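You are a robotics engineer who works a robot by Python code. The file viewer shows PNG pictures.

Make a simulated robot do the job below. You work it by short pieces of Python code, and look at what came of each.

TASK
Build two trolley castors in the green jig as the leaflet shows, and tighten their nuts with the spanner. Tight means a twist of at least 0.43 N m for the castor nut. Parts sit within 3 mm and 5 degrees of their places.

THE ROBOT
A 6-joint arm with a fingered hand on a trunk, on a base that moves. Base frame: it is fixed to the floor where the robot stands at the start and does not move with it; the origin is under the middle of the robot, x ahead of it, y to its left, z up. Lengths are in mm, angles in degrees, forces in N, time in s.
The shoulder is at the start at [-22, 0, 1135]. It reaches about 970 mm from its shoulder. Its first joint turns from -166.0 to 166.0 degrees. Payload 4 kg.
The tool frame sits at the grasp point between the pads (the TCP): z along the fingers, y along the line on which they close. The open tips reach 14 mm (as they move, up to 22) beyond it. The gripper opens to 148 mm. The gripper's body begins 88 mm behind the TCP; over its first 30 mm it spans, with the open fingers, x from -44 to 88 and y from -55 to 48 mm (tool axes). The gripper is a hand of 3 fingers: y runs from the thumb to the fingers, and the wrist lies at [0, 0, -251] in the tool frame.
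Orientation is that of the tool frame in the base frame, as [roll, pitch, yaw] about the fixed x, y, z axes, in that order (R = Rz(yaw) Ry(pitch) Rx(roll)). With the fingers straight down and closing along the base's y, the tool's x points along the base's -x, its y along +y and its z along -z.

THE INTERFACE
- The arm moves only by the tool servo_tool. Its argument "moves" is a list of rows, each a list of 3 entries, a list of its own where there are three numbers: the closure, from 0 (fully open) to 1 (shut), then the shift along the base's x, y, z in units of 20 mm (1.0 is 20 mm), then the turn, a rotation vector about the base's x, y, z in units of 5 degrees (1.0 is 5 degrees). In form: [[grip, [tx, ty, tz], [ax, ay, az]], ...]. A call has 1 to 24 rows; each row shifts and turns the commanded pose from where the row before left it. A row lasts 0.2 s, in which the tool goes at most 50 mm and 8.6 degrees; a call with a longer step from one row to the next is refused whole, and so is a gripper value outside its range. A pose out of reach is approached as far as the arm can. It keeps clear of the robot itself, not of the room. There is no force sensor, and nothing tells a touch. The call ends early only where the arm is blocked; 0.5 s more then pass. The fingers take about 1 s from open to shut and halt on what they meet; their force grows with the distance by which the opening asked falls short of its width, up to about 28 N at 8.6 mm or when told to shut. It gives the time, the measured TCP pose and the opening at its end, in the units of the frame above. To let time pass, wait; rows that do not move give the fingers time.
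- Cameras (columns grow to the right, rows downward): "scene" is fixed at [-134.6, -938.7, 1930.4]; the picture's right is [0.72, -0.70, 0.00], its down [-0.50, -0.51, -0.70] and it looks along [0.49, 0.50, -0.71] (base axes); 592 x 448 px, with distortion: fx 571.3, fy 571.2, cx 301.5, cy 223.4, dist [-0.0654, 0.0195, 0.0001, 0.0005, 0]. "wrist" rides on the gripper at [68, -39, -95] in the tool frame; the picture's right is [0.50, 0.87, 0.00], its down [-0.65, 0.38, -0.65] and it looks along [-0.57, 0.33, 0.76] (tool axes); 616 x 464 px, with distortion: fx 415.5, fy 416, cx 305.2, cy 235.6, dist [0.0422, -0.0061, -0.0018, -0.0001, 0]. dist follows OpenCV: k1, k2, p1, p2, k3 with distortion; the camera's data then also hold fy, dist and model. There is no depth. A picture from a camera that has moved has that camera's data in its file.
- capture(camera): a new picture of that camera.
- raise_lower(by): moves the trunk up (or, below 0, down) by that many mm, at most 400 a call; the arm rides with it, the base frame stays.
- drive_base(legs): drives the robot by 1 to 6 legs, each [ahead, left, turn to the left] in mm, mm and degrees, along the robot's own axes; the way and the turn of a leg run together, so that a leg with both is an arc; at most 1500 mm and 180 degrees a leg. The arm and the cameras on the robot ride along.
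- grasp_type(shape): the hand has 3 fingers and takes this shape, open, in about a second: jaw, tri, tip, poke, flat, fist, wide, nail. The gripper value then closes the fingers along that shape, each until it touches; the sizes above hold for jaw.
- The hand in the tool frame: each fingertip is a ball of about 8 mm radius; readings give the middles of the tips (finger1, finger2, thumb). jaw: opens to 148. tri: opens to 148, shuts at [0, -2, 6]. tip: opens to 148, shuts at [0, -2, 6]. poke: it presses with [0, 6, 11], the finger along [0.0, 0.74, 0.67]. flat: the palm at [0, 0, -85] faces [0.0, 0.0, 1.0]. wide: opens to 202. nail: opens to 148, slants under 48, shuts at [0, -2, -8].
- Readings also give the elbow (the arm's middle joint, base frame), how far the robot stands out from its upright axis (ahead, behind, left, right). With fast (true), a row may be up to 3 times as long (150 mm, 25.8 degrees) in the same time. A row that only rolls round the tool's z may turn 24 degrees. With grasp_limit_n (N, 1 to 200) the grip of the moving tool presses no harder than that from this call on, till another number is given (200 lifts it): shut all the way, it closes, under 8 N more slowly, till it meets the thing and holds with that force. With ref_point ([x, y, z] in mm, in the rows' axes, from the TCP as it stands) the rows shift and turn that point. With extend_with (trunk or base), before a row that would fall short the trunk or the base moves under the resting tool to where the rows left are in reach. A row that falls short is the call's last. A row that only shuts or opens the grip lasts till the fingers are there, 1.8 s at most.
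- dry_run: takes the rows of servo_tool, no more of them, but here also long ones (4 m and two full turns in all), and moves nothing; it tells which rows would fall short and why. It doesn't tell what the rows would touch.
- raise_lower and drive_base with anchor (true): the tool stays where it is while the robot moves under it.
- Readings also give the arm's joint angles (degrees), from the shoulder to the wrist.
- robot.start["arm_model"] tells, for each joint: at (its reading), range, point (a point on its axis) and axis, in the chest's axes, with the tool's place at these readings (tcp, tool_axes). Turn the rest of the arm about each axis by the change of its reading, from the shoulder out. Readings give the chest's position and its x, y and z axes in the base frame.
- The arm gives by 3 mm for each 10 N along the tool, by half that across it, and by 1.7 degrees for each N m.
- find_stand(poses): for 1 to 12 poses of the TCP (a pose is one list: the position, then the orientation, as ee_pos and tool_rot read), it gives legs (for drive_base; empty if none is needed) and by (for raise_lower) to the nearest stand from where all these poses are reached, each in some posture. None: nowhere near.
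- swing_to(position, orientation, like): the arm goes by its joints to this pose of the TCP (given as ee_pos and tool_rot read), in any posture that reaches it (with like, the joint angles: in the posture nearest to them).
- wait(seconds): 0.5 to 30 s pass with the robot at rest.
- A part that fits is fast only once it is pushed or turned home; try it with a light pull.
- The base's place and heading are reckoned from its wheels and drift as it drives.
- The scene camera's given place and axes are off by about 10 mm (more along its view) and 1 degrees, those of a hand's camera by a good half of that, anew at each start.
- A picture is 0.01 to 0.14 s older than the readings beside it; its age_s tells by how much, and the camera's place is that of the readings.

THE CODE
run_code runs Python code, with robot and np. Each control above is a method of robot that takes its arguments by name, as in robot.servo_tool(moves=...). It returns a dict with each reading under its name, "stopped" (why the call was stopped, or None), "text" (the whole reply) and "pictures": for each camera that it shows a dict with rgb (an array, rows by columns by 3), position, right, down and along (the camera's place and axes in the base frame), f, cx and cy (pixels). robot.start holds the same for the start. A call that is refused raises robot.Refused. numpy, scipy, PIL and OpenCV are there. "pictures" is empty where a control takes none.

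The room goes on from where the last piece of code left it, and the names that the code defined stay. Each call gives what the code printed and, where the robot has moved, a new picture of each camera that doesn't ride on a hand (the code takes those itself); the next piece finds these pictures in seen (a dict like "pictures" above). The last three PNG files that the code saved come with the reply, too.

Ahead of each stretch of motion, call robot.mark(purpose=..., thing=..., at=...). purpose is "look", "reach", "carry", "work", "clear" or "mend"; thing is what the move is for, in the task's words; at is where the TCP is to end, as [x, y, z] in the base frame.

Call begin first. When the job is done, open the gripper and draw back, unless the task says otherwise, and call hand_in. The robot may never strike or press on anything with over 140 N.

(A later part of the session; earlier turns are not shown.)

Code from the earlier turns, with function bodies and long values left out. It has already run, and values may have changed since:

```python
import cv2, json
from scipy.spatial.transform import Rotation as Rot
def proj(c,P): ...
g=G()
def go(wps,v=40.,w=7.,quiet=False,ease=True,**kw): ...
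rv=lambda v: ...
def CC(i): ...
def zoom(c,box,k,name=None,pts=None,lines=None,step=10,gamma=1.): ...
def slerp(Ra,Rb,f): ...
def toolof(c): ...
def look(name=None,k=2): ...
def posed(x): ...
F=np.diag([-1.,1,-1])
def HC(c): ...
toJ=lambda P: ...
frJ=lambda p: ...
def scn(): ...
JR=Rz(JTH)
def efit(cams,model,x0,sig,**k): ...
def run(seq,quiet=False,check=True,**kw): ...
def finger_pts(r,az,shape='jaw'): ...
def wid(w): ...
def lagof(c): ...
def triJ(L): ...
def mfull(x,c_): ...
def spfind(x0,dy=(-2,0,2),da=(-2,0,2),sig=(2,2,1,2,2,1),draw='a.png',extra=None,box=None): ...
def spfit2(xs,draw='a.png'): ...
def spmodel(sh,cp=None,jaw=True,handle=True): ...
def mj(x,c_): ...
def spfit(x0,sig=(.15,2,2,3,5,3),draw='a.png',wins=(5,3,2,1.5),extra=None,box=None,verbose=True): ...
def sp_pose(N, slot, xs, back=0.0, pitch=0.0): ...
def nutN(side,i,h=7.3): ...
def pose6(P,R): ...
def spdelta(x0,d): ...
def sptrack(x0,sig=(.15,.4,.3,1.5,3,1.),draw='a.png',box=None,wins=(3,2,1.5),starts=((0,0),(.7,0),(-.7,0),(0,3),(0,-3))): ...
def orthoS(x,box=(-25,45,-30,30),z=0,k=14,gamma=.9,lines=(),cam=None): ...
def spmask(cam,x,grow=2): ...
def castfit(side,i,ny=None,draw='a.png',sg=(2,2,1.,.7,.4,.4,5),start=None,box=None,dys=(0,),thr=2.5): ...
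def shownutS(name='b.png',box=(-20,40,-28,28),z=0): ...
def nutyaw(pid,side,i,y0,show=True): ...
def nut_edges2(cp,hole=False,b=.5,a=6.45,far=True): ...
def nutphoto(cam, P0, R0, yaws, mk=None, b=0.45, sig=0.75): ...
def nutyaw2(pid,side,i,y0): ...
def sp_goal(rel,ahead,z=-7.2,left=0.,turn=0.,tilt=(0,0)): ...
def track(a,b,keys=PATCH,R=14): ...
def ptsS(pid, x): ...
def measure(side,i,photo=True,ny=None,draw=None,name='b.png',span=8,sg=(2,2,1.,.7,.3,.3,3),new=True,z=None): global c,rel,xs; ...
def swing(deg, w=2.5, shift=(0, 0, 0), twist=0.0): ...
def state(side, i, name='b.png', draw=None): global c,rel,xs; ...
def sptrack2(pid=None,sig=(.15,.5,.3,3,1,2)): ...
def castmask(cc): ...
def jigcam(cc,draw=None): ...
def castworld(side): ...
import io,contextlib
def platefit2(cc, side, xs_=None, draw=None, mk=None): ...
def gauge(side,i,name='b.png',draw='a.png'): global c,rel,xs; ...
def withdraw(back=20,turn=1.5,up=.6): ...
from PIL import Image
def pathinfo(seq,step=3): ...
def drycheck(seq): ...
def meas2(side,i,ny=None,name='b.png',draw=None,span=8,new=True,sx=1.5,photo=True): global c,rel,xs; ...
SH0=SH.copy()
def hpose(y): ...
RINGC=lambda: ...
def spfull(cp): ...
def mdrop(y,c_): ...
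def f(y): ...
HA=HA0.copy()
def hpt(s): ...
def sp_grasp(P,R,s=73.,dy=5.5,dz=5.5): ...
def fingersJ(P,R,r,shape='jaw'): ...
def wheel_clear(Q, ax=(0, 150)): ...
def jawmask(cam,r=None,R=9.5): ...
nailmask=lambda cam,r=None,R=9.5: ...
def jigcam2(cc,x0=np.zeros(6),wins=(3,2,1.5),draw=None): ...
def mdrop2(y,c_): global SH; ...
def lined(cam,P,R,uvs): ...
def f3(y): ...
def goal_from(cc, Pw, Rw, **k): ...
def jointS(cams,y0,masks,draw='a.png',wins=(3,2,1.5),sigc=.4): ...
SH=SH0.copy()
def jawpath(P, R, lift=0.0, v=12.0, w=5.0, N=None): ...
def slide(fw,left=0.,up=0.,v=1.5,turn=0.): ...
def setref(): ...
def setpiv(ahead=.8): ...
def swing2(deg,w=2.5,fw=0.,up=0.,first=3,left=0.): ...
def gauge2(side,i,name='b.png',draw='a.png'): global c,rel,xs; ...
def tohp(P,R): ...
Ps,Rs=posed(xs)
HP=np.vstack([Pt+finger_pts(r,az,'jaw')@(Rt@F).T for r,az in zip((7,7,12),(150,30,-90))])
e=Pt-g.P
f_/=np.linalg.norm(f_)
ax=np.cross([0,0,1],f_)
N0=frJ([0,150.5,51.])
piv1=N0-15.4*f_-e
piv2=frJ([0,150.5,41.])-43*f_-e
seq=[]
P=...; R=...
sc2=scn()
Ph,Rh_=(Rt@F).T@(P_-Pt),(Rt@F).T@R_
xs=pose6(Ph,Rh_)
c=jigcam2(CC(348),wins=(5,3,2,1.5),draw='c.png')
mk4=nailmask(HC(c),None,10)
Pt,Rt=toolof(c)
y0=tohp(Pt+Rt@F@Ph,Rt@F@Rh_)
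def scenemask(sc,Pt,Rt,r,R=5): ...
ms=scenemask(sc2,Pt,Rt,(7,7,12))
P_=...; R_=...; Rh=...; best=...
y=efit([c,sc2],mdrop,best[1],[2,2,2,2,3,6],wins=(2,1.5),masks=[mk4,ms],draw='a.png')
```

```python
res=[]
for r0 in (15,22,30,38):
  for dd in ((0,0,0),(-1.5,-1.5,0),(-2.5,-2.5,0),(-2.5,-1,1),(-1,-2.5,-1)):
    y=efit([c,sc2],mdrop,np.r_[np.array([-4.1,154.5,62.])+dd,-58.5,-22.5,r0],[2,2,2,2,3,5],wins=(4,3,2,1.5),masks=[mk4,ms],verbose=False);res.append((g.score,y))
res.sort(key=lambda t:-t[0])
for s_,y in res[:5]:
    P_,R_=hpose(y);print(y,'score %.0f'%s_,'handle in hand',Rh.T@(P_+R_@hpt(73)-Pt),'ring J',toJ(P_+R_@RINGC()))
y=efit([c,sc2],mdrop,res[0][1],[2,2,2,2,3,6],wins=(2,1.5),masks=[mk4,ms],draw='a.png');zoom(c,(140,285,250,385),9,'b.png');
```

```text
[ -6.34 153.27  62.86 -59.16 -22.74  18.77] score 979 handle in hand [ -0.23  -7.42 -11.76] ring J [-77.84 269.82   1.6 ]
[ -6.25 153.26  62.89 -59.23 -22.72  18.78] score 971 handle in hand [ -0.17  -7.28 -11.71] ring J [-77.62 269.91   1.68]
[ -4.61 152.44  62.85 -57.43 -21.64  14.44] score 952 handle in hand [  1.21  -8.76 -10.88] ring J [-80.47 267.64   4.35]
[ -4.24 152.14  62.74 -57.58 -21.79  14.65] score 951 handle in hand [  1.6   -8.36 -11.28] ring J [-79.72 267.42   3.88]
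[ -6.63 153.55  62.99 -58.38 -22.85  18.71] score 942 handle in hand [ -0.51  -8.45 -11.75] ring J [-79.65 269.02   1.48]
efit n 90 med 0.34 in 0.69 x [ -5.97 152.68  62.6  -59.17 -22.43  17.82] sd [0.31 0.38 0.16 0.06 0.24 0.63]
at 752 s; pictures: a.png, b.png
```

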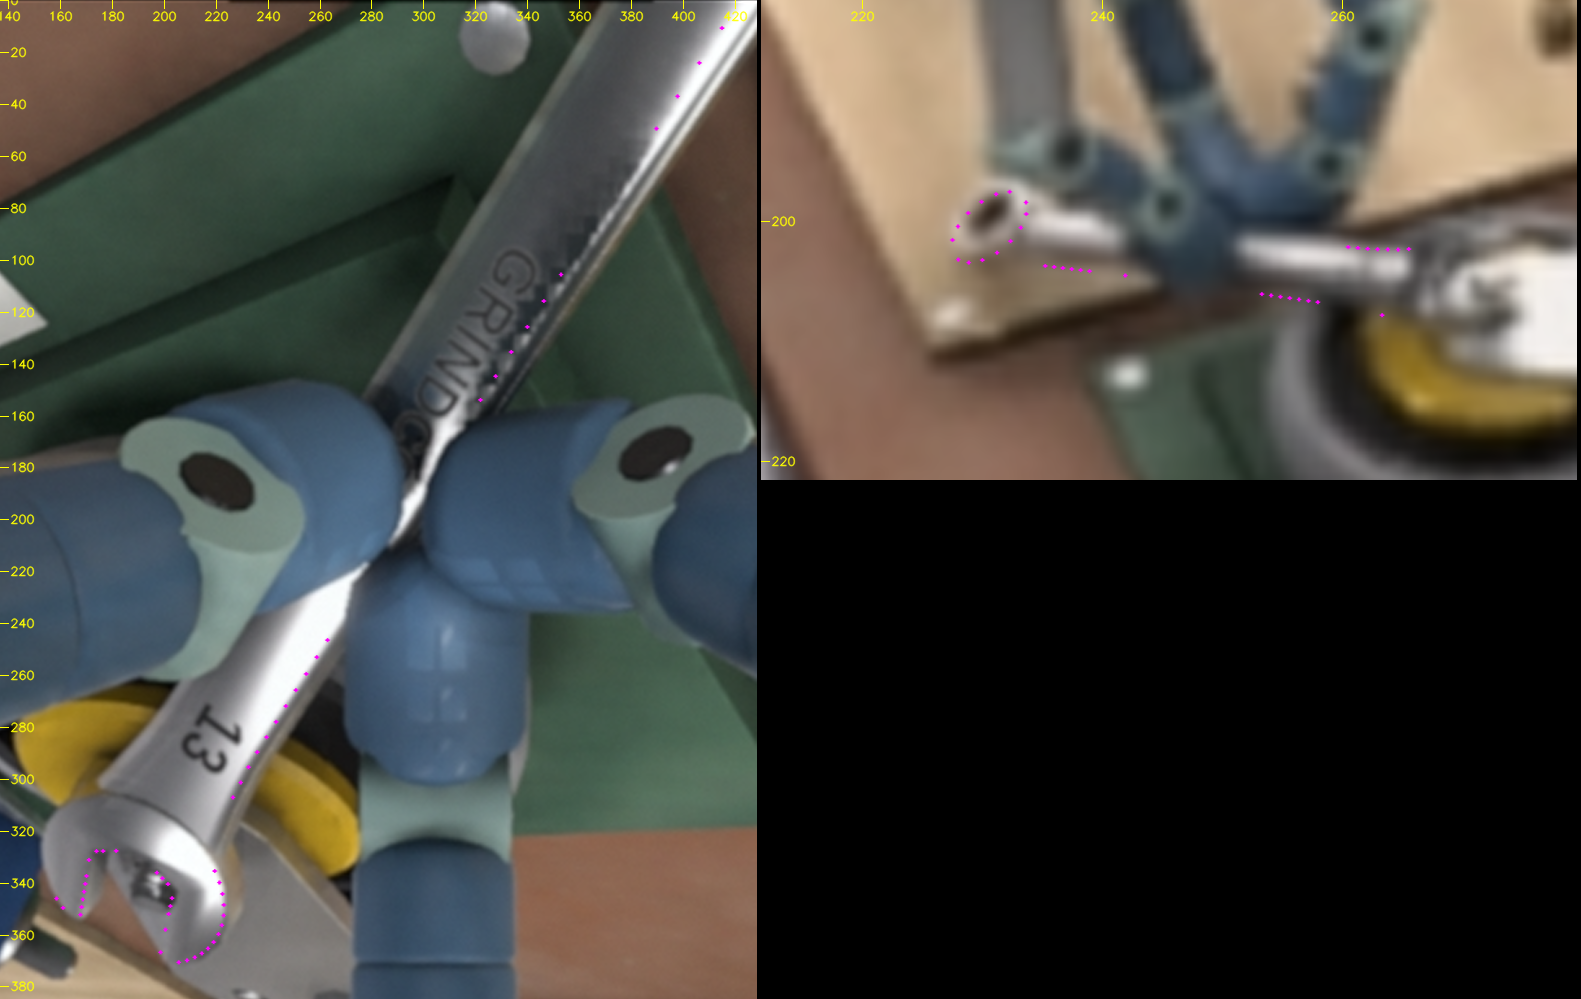

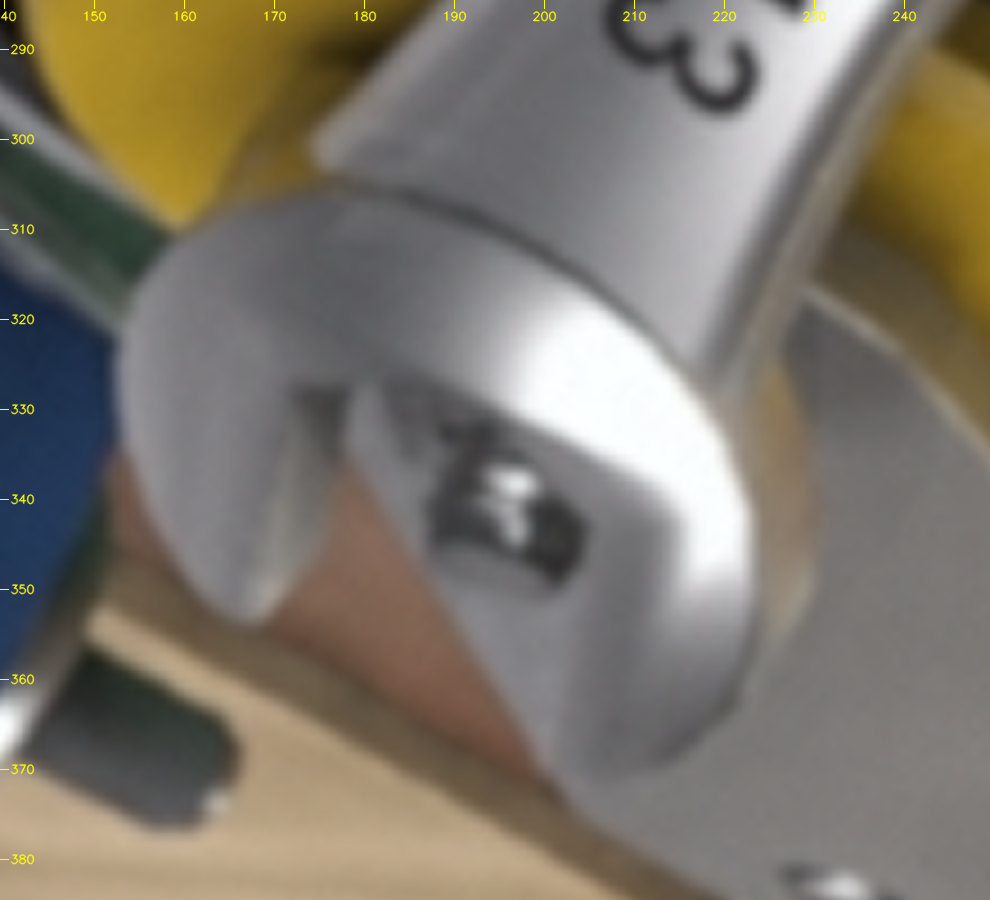

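```python
Rsq=g.R@rv([6,0,0]) if False else g.R
hx=(g.R@F)[:,0];Rn=rv(5*hx)@g.R
run([(g.P+[0,0,-.5],slerp(g.R,Rn,.2),wid(22)),(g.P+[0,0,-.5],slerp(g.R,Rn,.6),wid(32)),(g.P+[0,0,-.5],Rn,wid(39)),(g.P+[0,0,-.5],Rn,wid(39))],check=False)
c=look('a.png');sc2=scn();sc2['id']='S_drop';zoom(sc2,(205,165,300,225),14,'b.png');print(g.last['fingertips'])
```

```text
t 753.4 pos [539.0, -24.6, 909.7] psi -81.1 err [-0.9   0.39 -1.61] [-0.18  0.08 -0.15] w 38.2 stop None q [-47.2, 19.1, 0.0, 137.4, -45.2, 33.5, 58.3]
pic 349 tcp [540.39 -25.38 909.66] off [ 0.49 -0.38 -1.64] rot [-0.1   0.09 -0.16] tips [26.99 28.01 27.2 ] [6.  5.9 6.4]
[[23.2, 13.8, 6.0], [-24.2, 14.1, 5.9], [-0.5, -27.2, 6.4]]
at 753 s; pictures: scene, a.png, b.png
```

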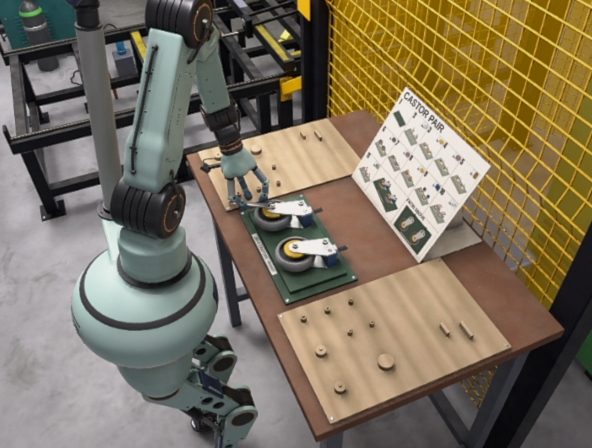

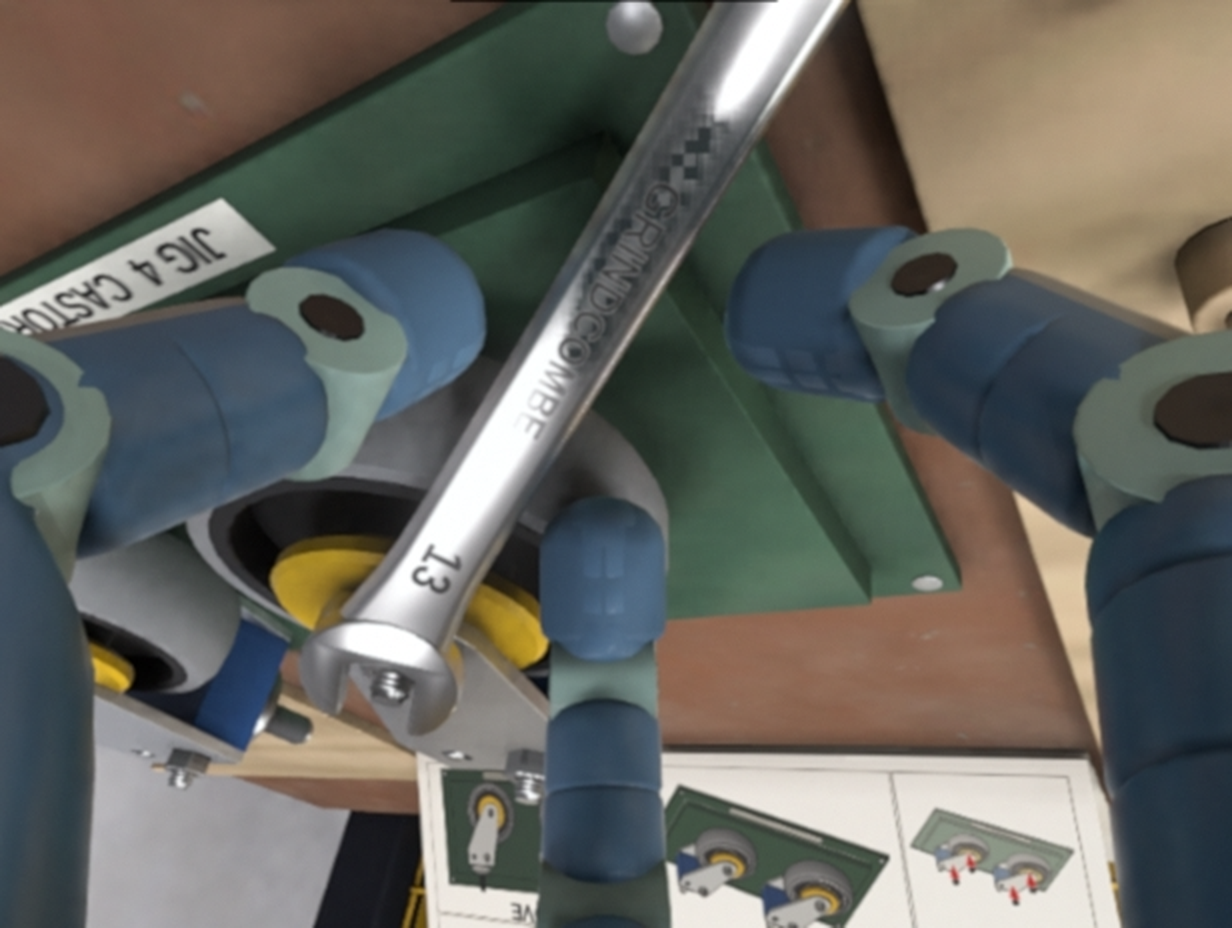

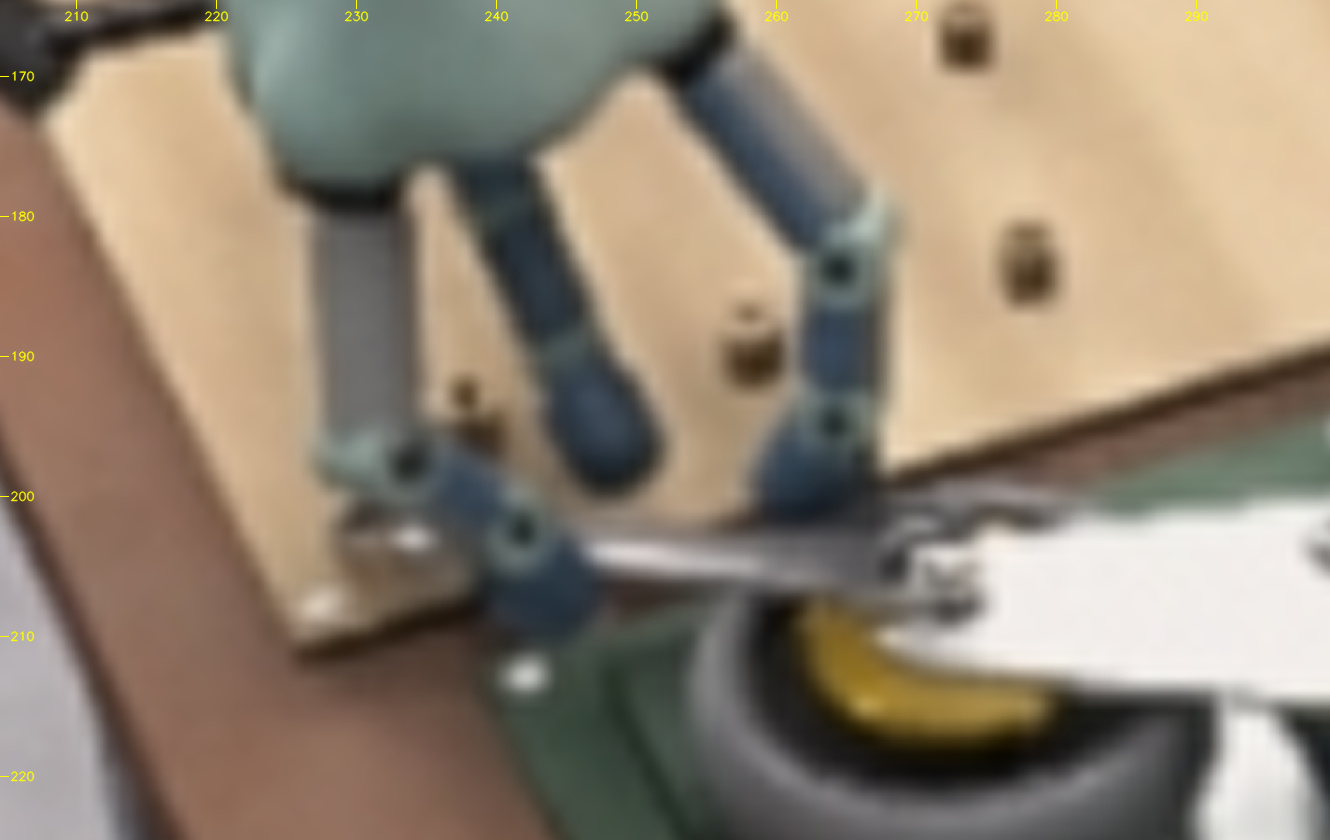

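```python
P_,R_=hpose([-5,154,63.5,-59,-25,8]);Pt,Rt=toolof(c);xs=pose6((Rt@F).T@(P_-Pt),(Rt@F).T@R_)
c=jigcam2(CC(349),wins=(5,3,2,1.5),draw='c.png');Pt,Rt=toolof(c);Rh=Rt@F;mk4=nailmask(HC(c),None,10);ms=scenemask(sc2,Pt,Rt,(27,27,27),4)
zoom(c,(140,290,250,390),9,'b.png')
res=[]
for r0 in (4,12,20):
  for dd in ((0,0,0),(-1.5,-1.5,0),(1.5,0,0),(0,-1.5,1),(-1.5,1,1)):
    y=efit([c,sc2],mdrop,np.r_[np.array([-5,154,63.5])+dd,-59,-25.5,r0],[2,2,2,2,2,5],wins=(5,3,2,1.5),masks=[mk4,ms],verbose=False);res.append((g.score,y))
res.sort(key=lambda t:-t[0])
for s_,y in res[:5]:
    P_,R_=hpose(y);print(y,'score %.0f'%s_,'handle in hand',Rh.T@(P_+R_@hpt(73)-Pt),'ring J',toJ(P_+R_@RINGC()))
y=efit([c,sc2],mdrop,res[0][1],[2,2,2,2,3,6],wins=(2,1.5),masks=[mk4,ms],draw='a.png')
```

```text
efit n 96 med 0.16 in 0.90 x [ 0.22  1.62 -0.88 -0.2   0.15  0.03] sd [0.17 0.26 0.23 0.1  0.08 0.03]
[ -7.53 156.04  62.68 -59.5  -24.28   9.37] score 1161 handle in hand [ -1.82  -7.73 -11.23] ring J [-78.03 271.38  -1.94]
[ -6.59 155.19  63.16 -59.51 -24.58   4.25] score 1146 handle in hand [ -0.48  -7.64 -11.35] ring J [-77.2  270.17  -1.98]
[ -6.66 155.26  63.18 -59.52 -24.63   4.4 ] score 1146 handle in hand [ -0.55  -7.64 -11.36] ring J [-77.21 270.2   -2.08]
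[ -6.66 155.26  63.18 -59.52 -24.59   4.27] score 1145 handle in hand [ -0.56  -7.65 -11.31] ring J [-77.25 270.24  -1.99]
[ -6.73 155.39  63.52 -59.64 -25.06   2.47] score 1137 handle in hand [ -0.53  -7.6  -11.45] ring J [-76.91 270.04  -2.67]
efit n 151 med 0.20 in 0.90 x [ -7.61 156.13  62.7  -59.5  -24.27   9.47] sd [0.21 0.24 0.09 0.05 0.18 0.41]
at 753 s; pictures: c.png, b.png, a.png
```

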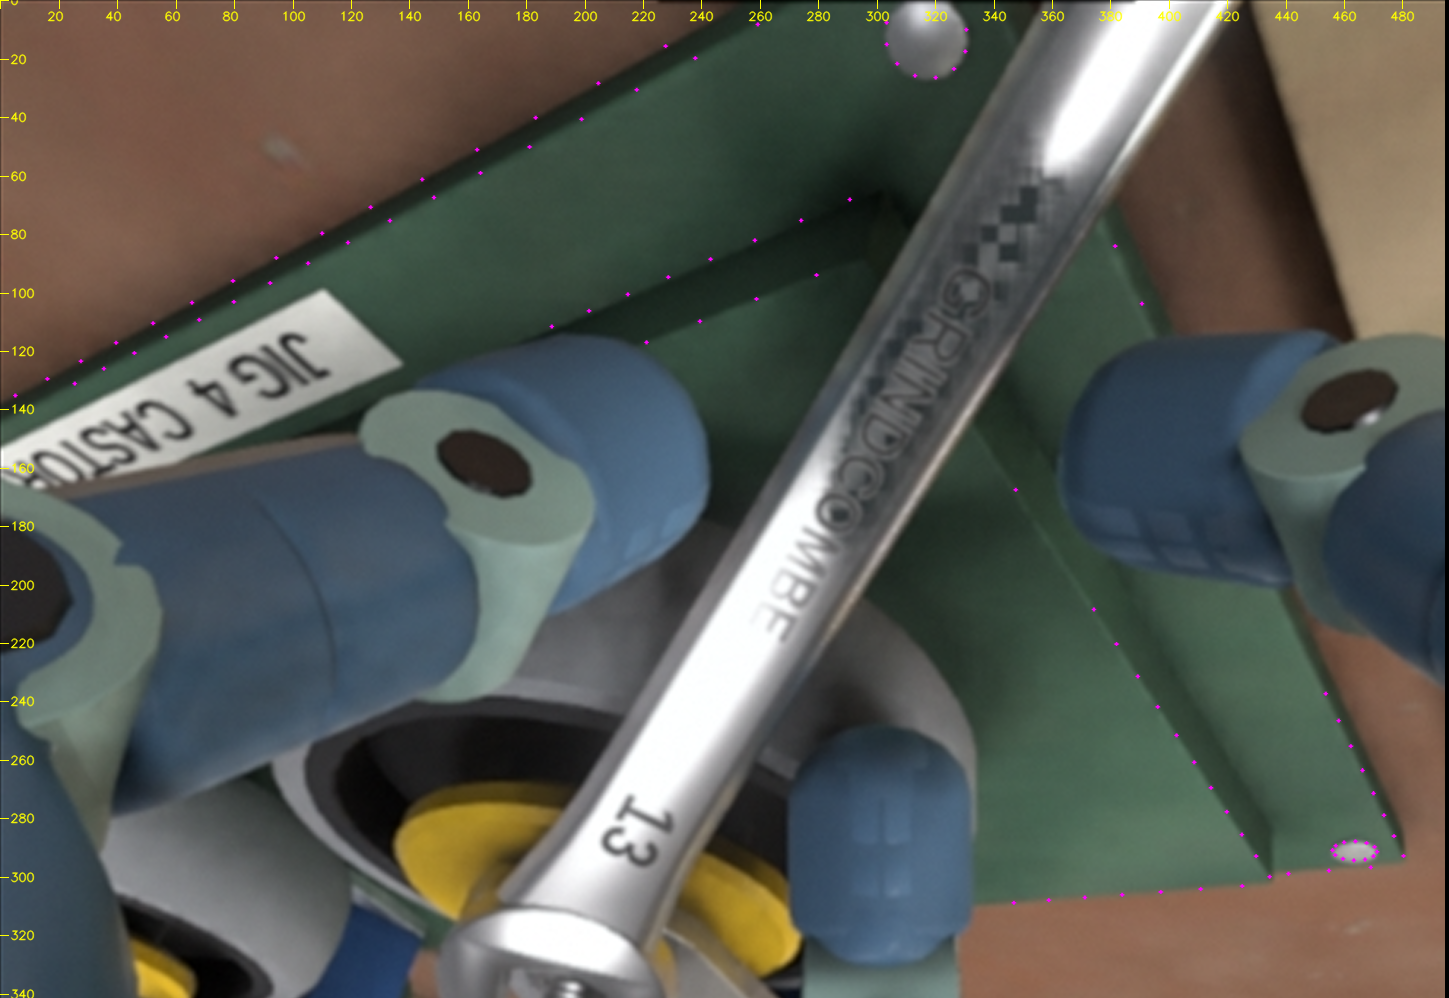

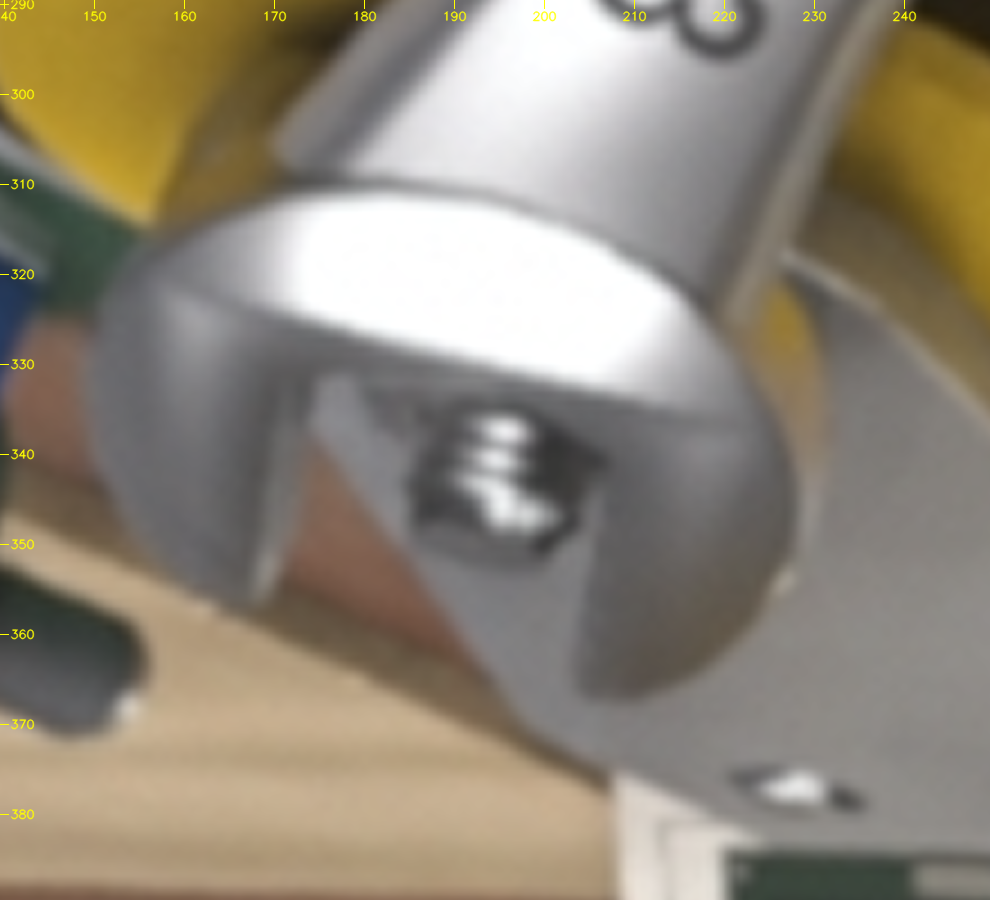

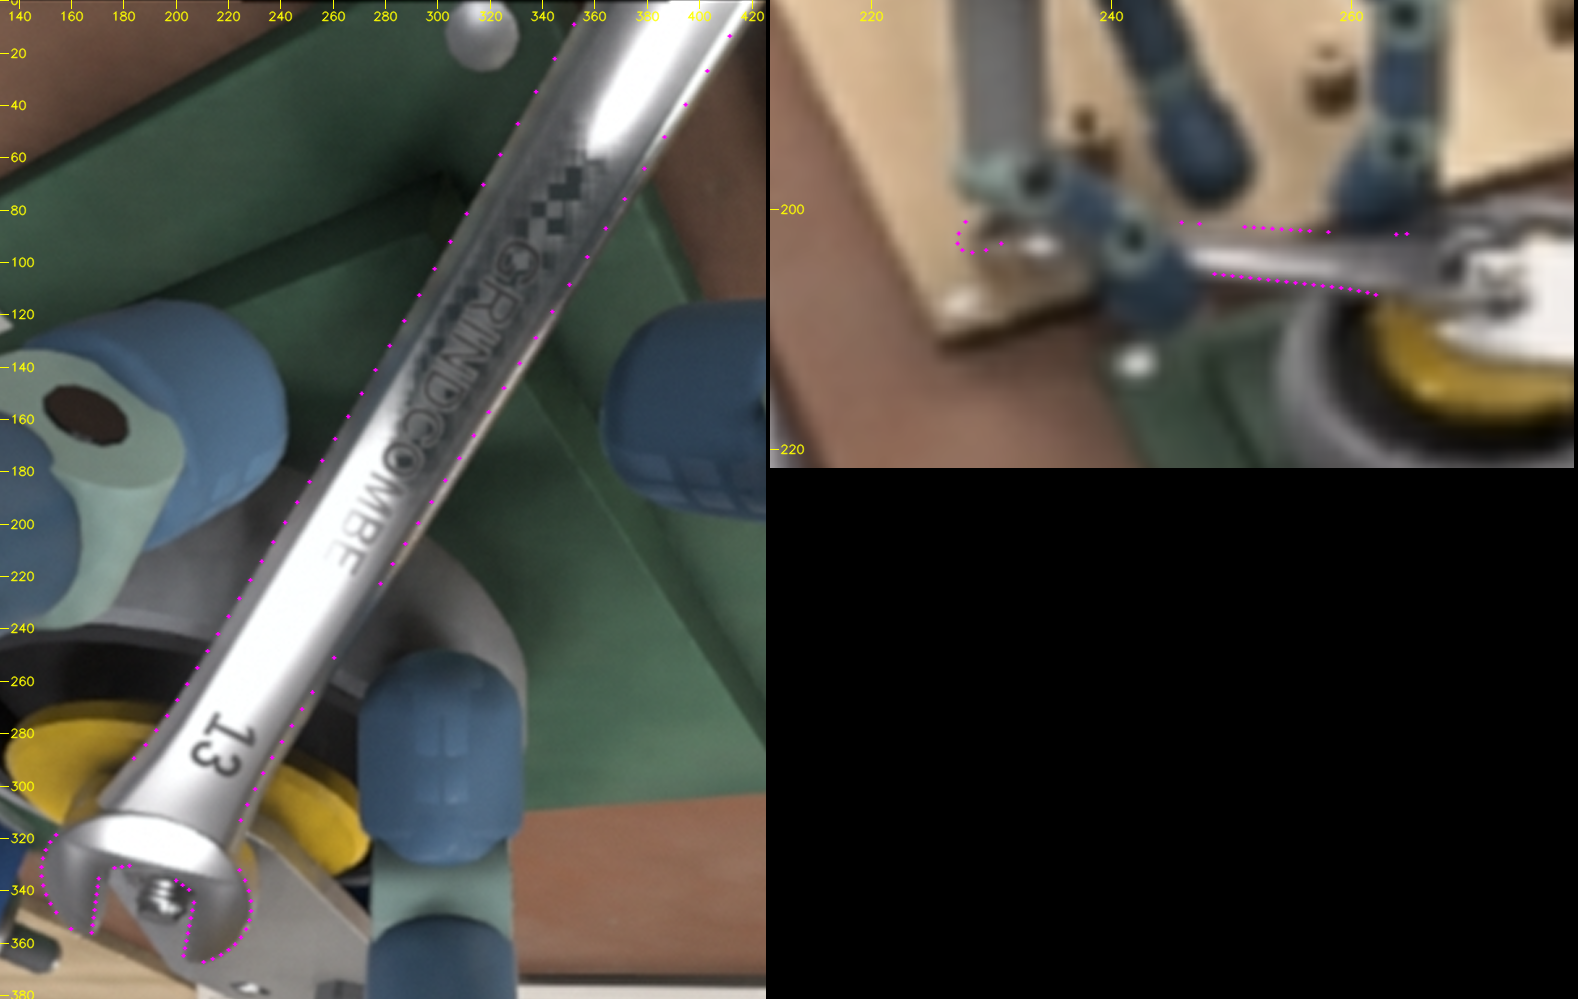

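```python
g.drop=y.copy();Pw,Rw=hpose(y);Pg,Rg=sp_grasp(Pw,Rw,s=75,dy=5.5,dz=3.8)
for r in (19,24.5,27): print(r,[(Q[0].round(),round(wheel_clear(Q).min()-8,1)) for Q in fingersJ(Pg,Rg,r)])
P,R=goal_from(c,Pw,Rw,s=75,dy=5.5,dz=3.8);print(P-g.P,np.degrees(Rot.from_matrix(R@g.R.T).as_rotvec()))
robot.mark(purpose='mend',thing='regrip the spanner',at=[float(v) for v in Pg])
go([(P,R,wid(34))],v=4,w=3)
c1=c;mk1=mk4;c=look();Pt,Rt=toolof(c);xs=pose6((Rt@F).T@(Pw-Pt),(Rt@F).T@Rw)
c=jigcam2(c,wins=(5,3,2,1.5),draw='c.png');mk4=nailmask(HC(c),None,10)
SHk=SH.copy();SH0b=SH0;SH0=SH.copy()
yj=jointS([c,c1,sc2],np.r_[y,0,0,0,0,0],[mk4,mk1,ms],wins=(5,3,2,1.5));SH0=SH0b
P_,R_=hpose(yj);P_=P_+yj[11:14];Pt,Rt=toolof(c);Rh=Rt@F;print('handle at s=75 J',toJ(P_+R_@hpt(75)),'in hand',Rh.T@(P_+R_@hpt(75)-Pt),'rot',np.degrees(Rot.from_matrix(Rh.T@R_@HA).as_rotvec()),'ring',toJ(P_+R_@RINGC()))
```

```text
19 [(array([-39., 234.,  22.]), np.float64(34.8)), (array([-23., 209.,  35.]), np.float64(5.5)), (array([-54., 206.,  24.]), np.float64(19.7))]
24.5 [(array([-39., 240.,  20.]), np.float64(39.6)), (array([-19., 206.,  38.]), np.float64(2.6)), (array([-59., 202.,  24.]), np.float64(20.8))]
27 [(array([-39., 242.,  20.]), np.float64(41.8)), (array([-17., 205.,  39.]), np.float64(1.5)), (array([-61., 201.,  23.]), np.float64(21.4))]
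[-3.35  1.44 -7.67] [ -3.7  -10.16   3.76]
t 754.6 pos [536.8, -23.5, 901.2] psi -79.3 err [ 0.25  0.05 -2.44] [-0.17 -0.07 -0.55] w 35.0 stop None q [-53.4, 20.8, 0.0, 143.9, -72.3, 33.4, 90.3]
pic 350 tcp [539.25 -23.49 901.19] off [ 2.7   0.06 -2.45] rot [-0.06 -0.08 -0.54] tips [25.49 25.52 25.71] [5.7 6.5 5.6]
efit n 79 med 0.34 in 0.71 x [-1.1   0.37 -0.3  -0.13  0.42  0.01] sd [0.13 0.29 0.35 0.08 0.1  0.04]
efit n 269 med 0.24 in 0.82 x [ -8.41 156.79  62.63 -59.54 -24.46  10.53   0.41  -0.28   0.56   0.
   0.48  -0.76  -0.21  -0.84   0.16  -0.07   0.16] sd [0.35 0.31 0.23 0.06 0.13 0.27 0.03 0.24 0.31 0.2  0.06 0.26 0.33 0.24
 0.27 0.32 0.25]
handle at s=75 J [-45.33 213.79  27.17] in hand [-1.6  -7.03 -3.42] rot [ 1.28 -0.26  0.27] ring [-79.28 271.53  -3.31]
at 755 s; pictures: scene, c.png, a.png
```

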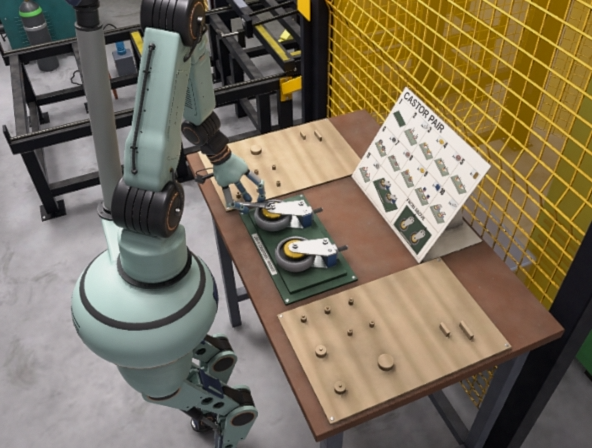

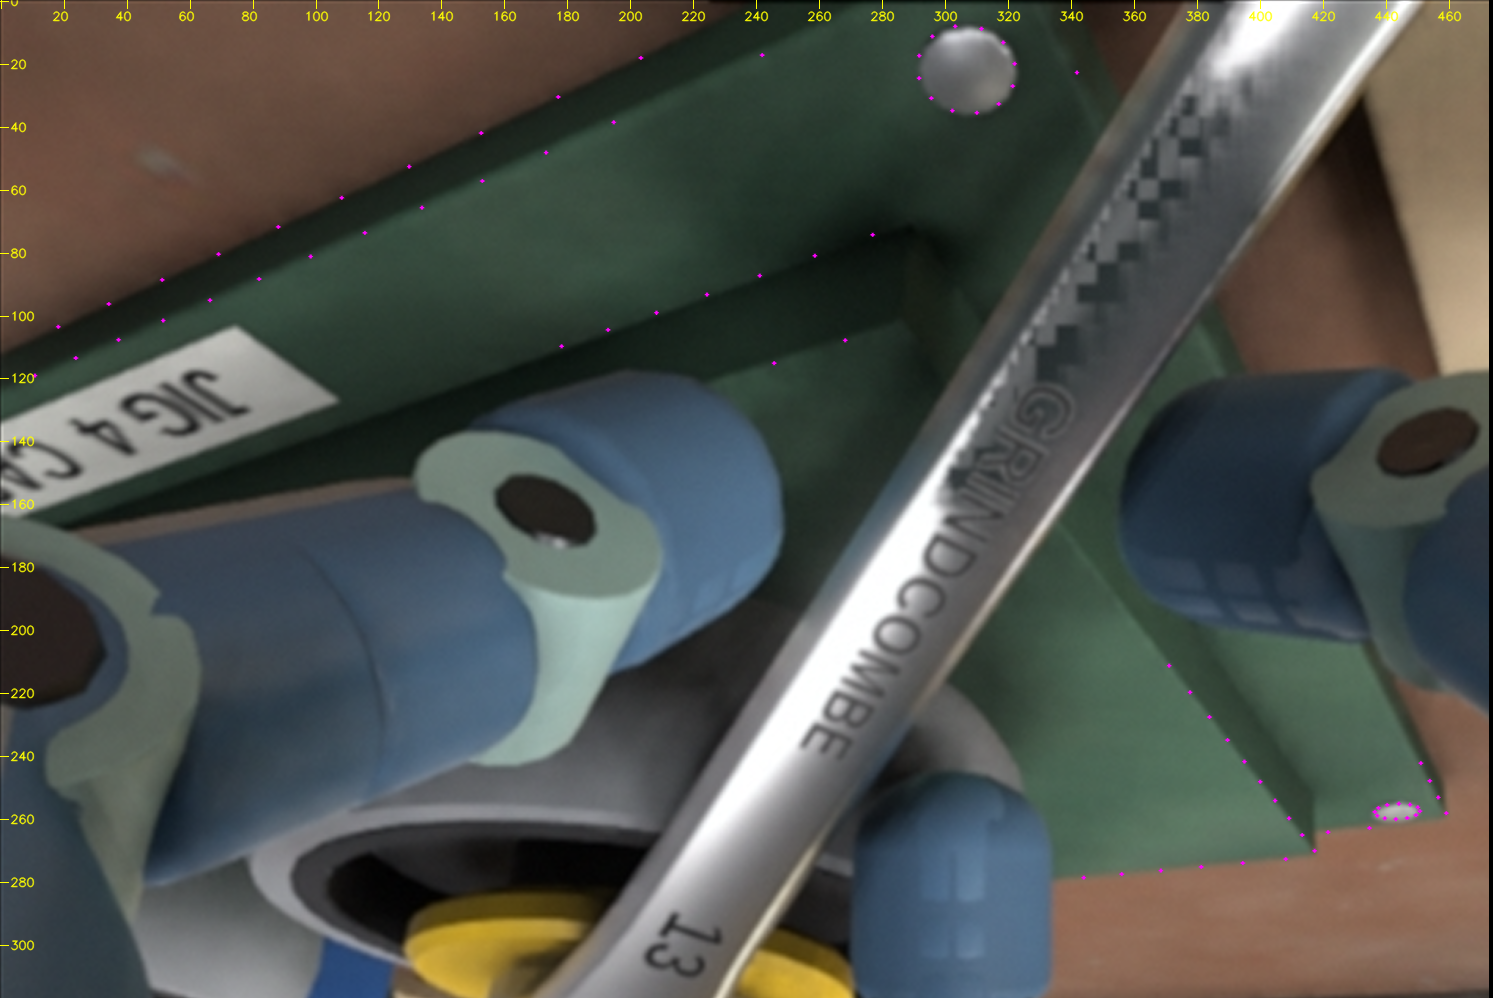

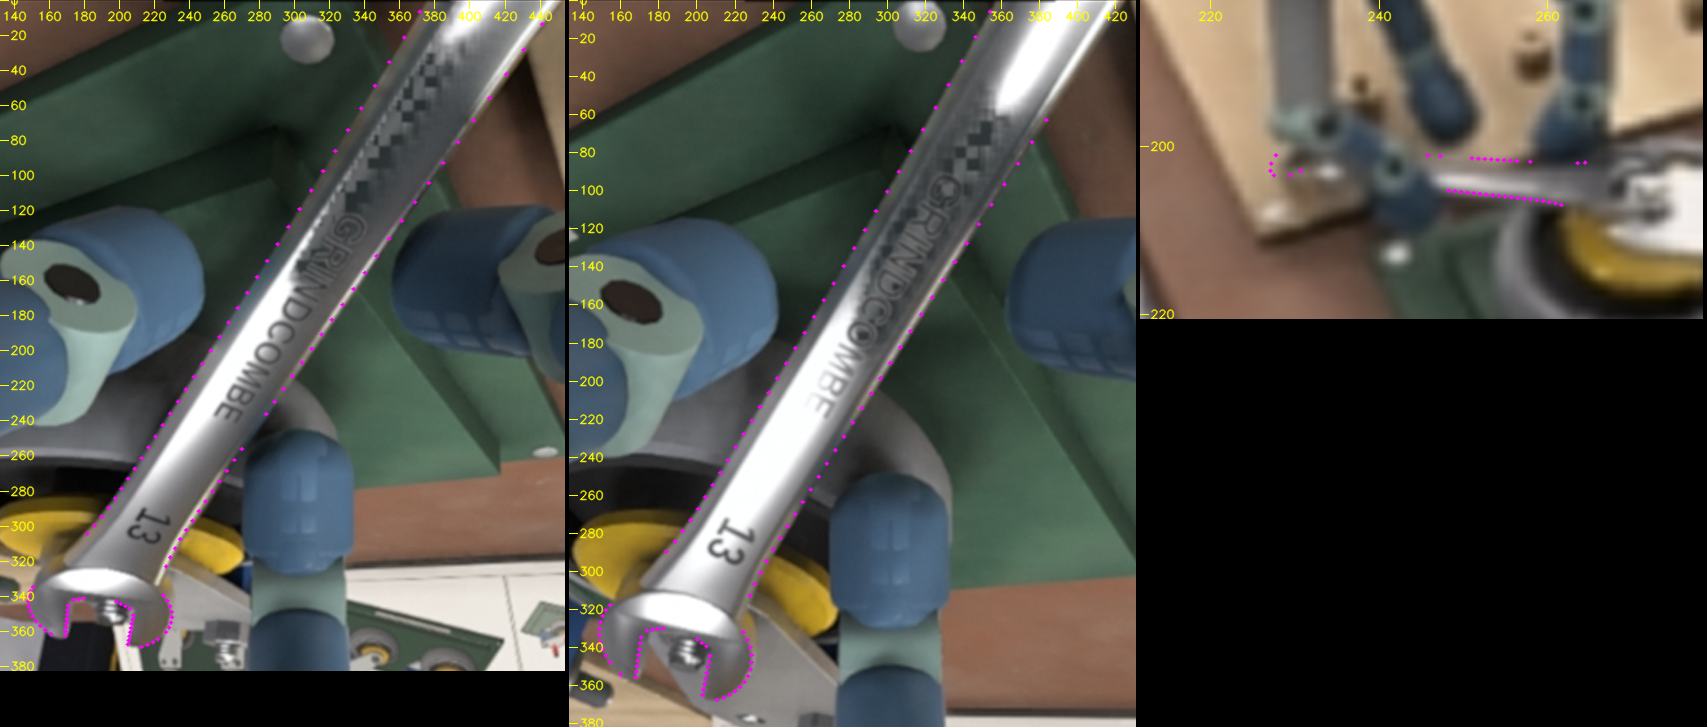

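```python
SH=SHk.copy();d=yj[6:11];SH[6:13]+=d[0];SH[14]+=d[1];SH[15]+=d[2];SH[13]+=d[3];SH[4]+=d[4];print(SH);PIV=hpt(73)
xs=pose6(Rh.T@(P_-Pt),Rh.T@R_);g.xs0=xs.copy();g.dropfit=(P_,R_);print(xs)
q=run([(g.P,g.R,wid(w)) for w in (28,23,19,14,14)],check=False,grasp_limit_n=20);print(q['fingertips'])
c=look('b.png');best=None
for dr,dz in ((0,0),(6,1),(12,1.5),(12,3),(18,2)):
    with contextlib.redirect_stdout(io.StringIO()): x=sptrack(pose6(*spdelta(g.xs0,[0,0,dz,0,dr,0])),sig=(.7,1.5,1.,2,4,2),wins=(6,4,3,2,1.5),starts=((0,0),),draw=None)
    if best is None or g.score>best[0]: best=(g.score,x)
xs=sptrack(best[1],sig=(.5,1,1,2,3,2),wins=(2,1.5),starts=((0,0),));Ps,Rs=posed(xs);print('handle in hand',Ps+Rs@hpt(73))
```

```text
[  6.66  -3.6   -1.22  14.59  -1.91 -15.9    8.73   7.99   7.37   7.08
   6.55   6.25   6.27  -2.92   2.11   2.09]
[74.55 -4.01 -0.08 16.17  1.28 -0.26]
t 756.4 pos [535.8, -22.5, 902.3] psi -79.2 err [-0.75  1.05 -1.34] [-0.17 -0.07 -0.45] w 24.9 stop None q [-53.5, 20.5, 0.0, 143.9, -71.8, 33.5, 89.8]
[[5.9, 6.1, -0.4], [-5.0, 5.4, 0.4], [0.2, -16.4, 3.2]]
pic 351 tcp [536.87 -22.54 903.65] off [0.32 1.01 0.02] rot [-0.09 -0.09 -0.48] tips [ 8.49  7.36 16.4 ] [-0.4  0.4  3.2]
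spanner vs first hold: shift [ 0.51  1.78 -3.16] yaw roll pitch [-0.75 -9.44 -1.45] score 586
handle in hand [ 0.91 -4.69 -6.51]
at 757 s; pictures: scene, b.png, a.png
```

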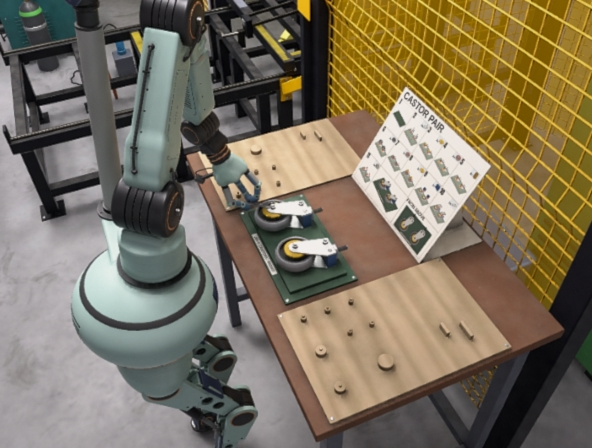

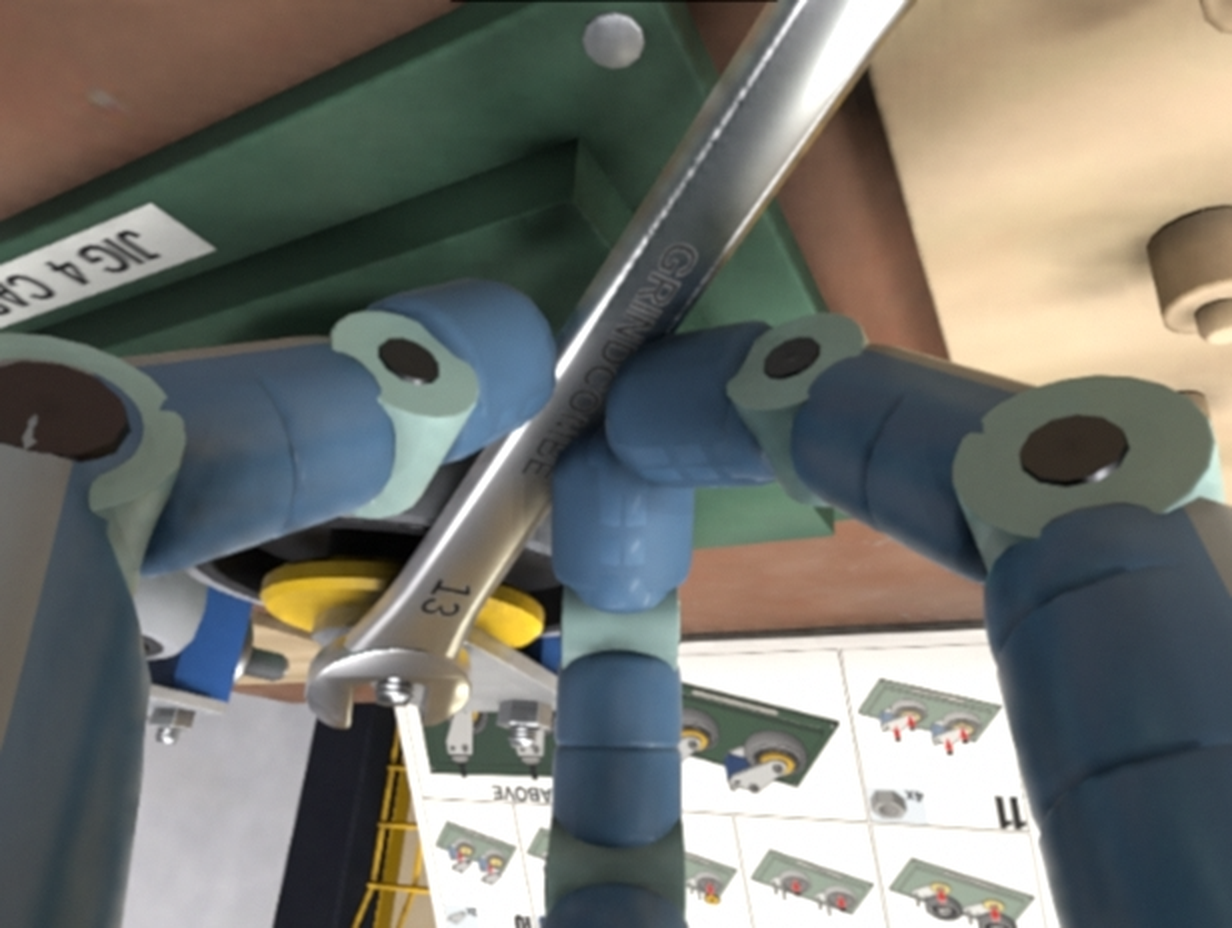

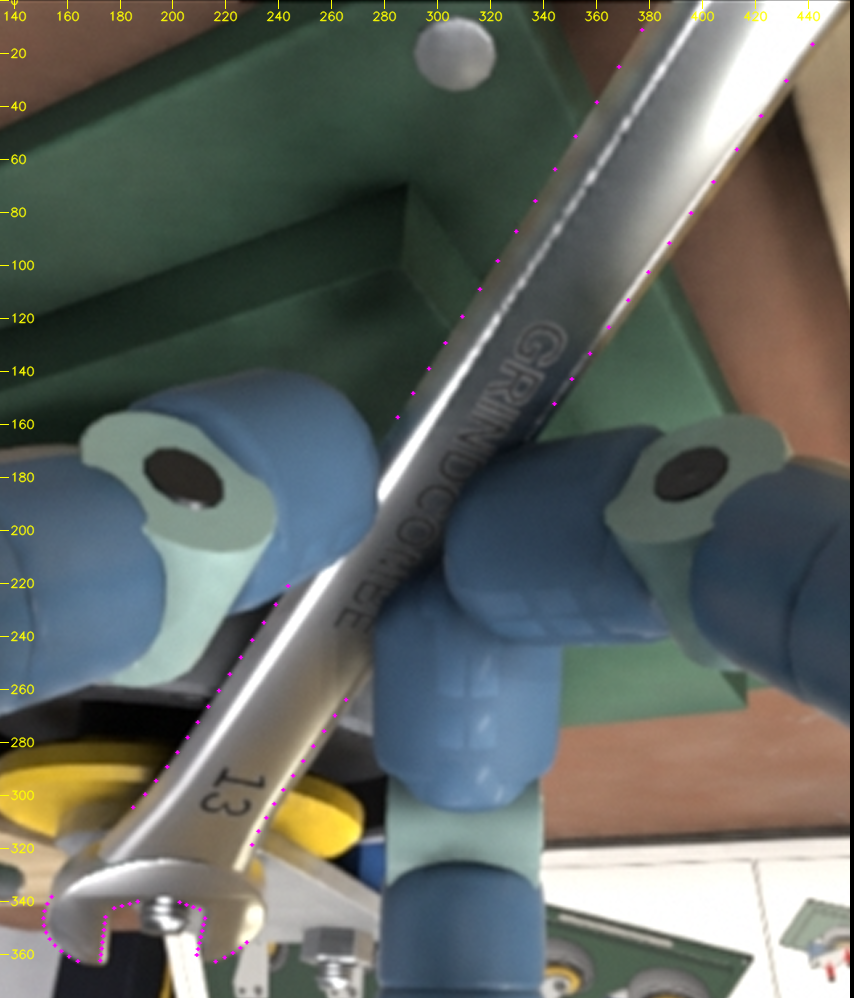

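```python
c=jigcam2(CC(351),wins=(5,3,2,1.5),draw='c.png');Pt,Rt=toolof(c);Rh=Rt@F;sc3=scn();sc3['id']='S_drop';ms3=scenemask(sc3,Pt,Rt,(8,8,16),4);mk4=nailmask(HC(c),None,10)
y=efit([c,sc3],mdrop,tohp(Pt+Rh@Ps,Rh@Rs),[2,2,2,2,2,4],wins=(3,2,1.5),masks=[mk4,ms3],draw='a.png');P_,R_=hpose(y)
print('handle at s=75 J',toJ(P_+R_@hpt(75)),'in hand',Rh.T@(P_+R_@hpt(75)-Pt),'rot',np.degrees(Rot.from_matrix(Rh.T@R_@HA).as_rotvec()),'ring',toJ(P_+R_@RINGC()))
for i in (339,340,350,351): print(i,'tcp J',toJ(toolof(CC(i))[0]),CC(i)['tips'])
ims=[Image.fromarray(CC(p)['rgb'][100:300,200:400]).resize((800,800),Image.BICUBIC) for p in (340,351)]
Image.fromarray(np.hstack([np.array(i) for i in ims])).save('b.png')
```

```text
efit n 59 med 0.38 in 0.64 x [ 0.57 -0.11 -1.79 -0.16  0.01 -0.  ] sd [0.24 0.24 0.34 0.12 0.09 0.08]
efit n 124 med 0.26 in 0.80 x [ -7.85 156.73  62.34 -60.7  -26.04   2.13] sd [0.28 0.28 0.07 0.1  0.17 0.39]
handle at s=75 J [-42.57 214.22  26.2 ] in hand [-1.23 -4.65 -6.65] rot [-7.99 -1.83 -0.52] ring [-74.93 271.89  -6.11]
339 tcp J [-51.79 218.84  30.01] [[23.8, 14.3, 5.5], [-22.9, 13.8, 5.8], [-0.3, -27.1, 6.2]]
340 tcp J [-51.33 219.32  29.74] [[5.4, 6.1, 1.4], [-5.8, 5.2, 1.0], [-0.3, -17.0, 4.7]]
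350 tcp J [-40.01 217.33  31.95] [[22.1, 12.7, 5.7], [-22.3, 12.4, 6.5], [-0.7, -25.7, 5.6]]
351 tcp J [-40.53 217.6   33.4 ] [[5.9, 6.1, -0.4], [-5.0, 5.4, 0.4], [0.2, -16.4, 3.2]]
at 757 s; pictures: c.png, a.png, b.png
```

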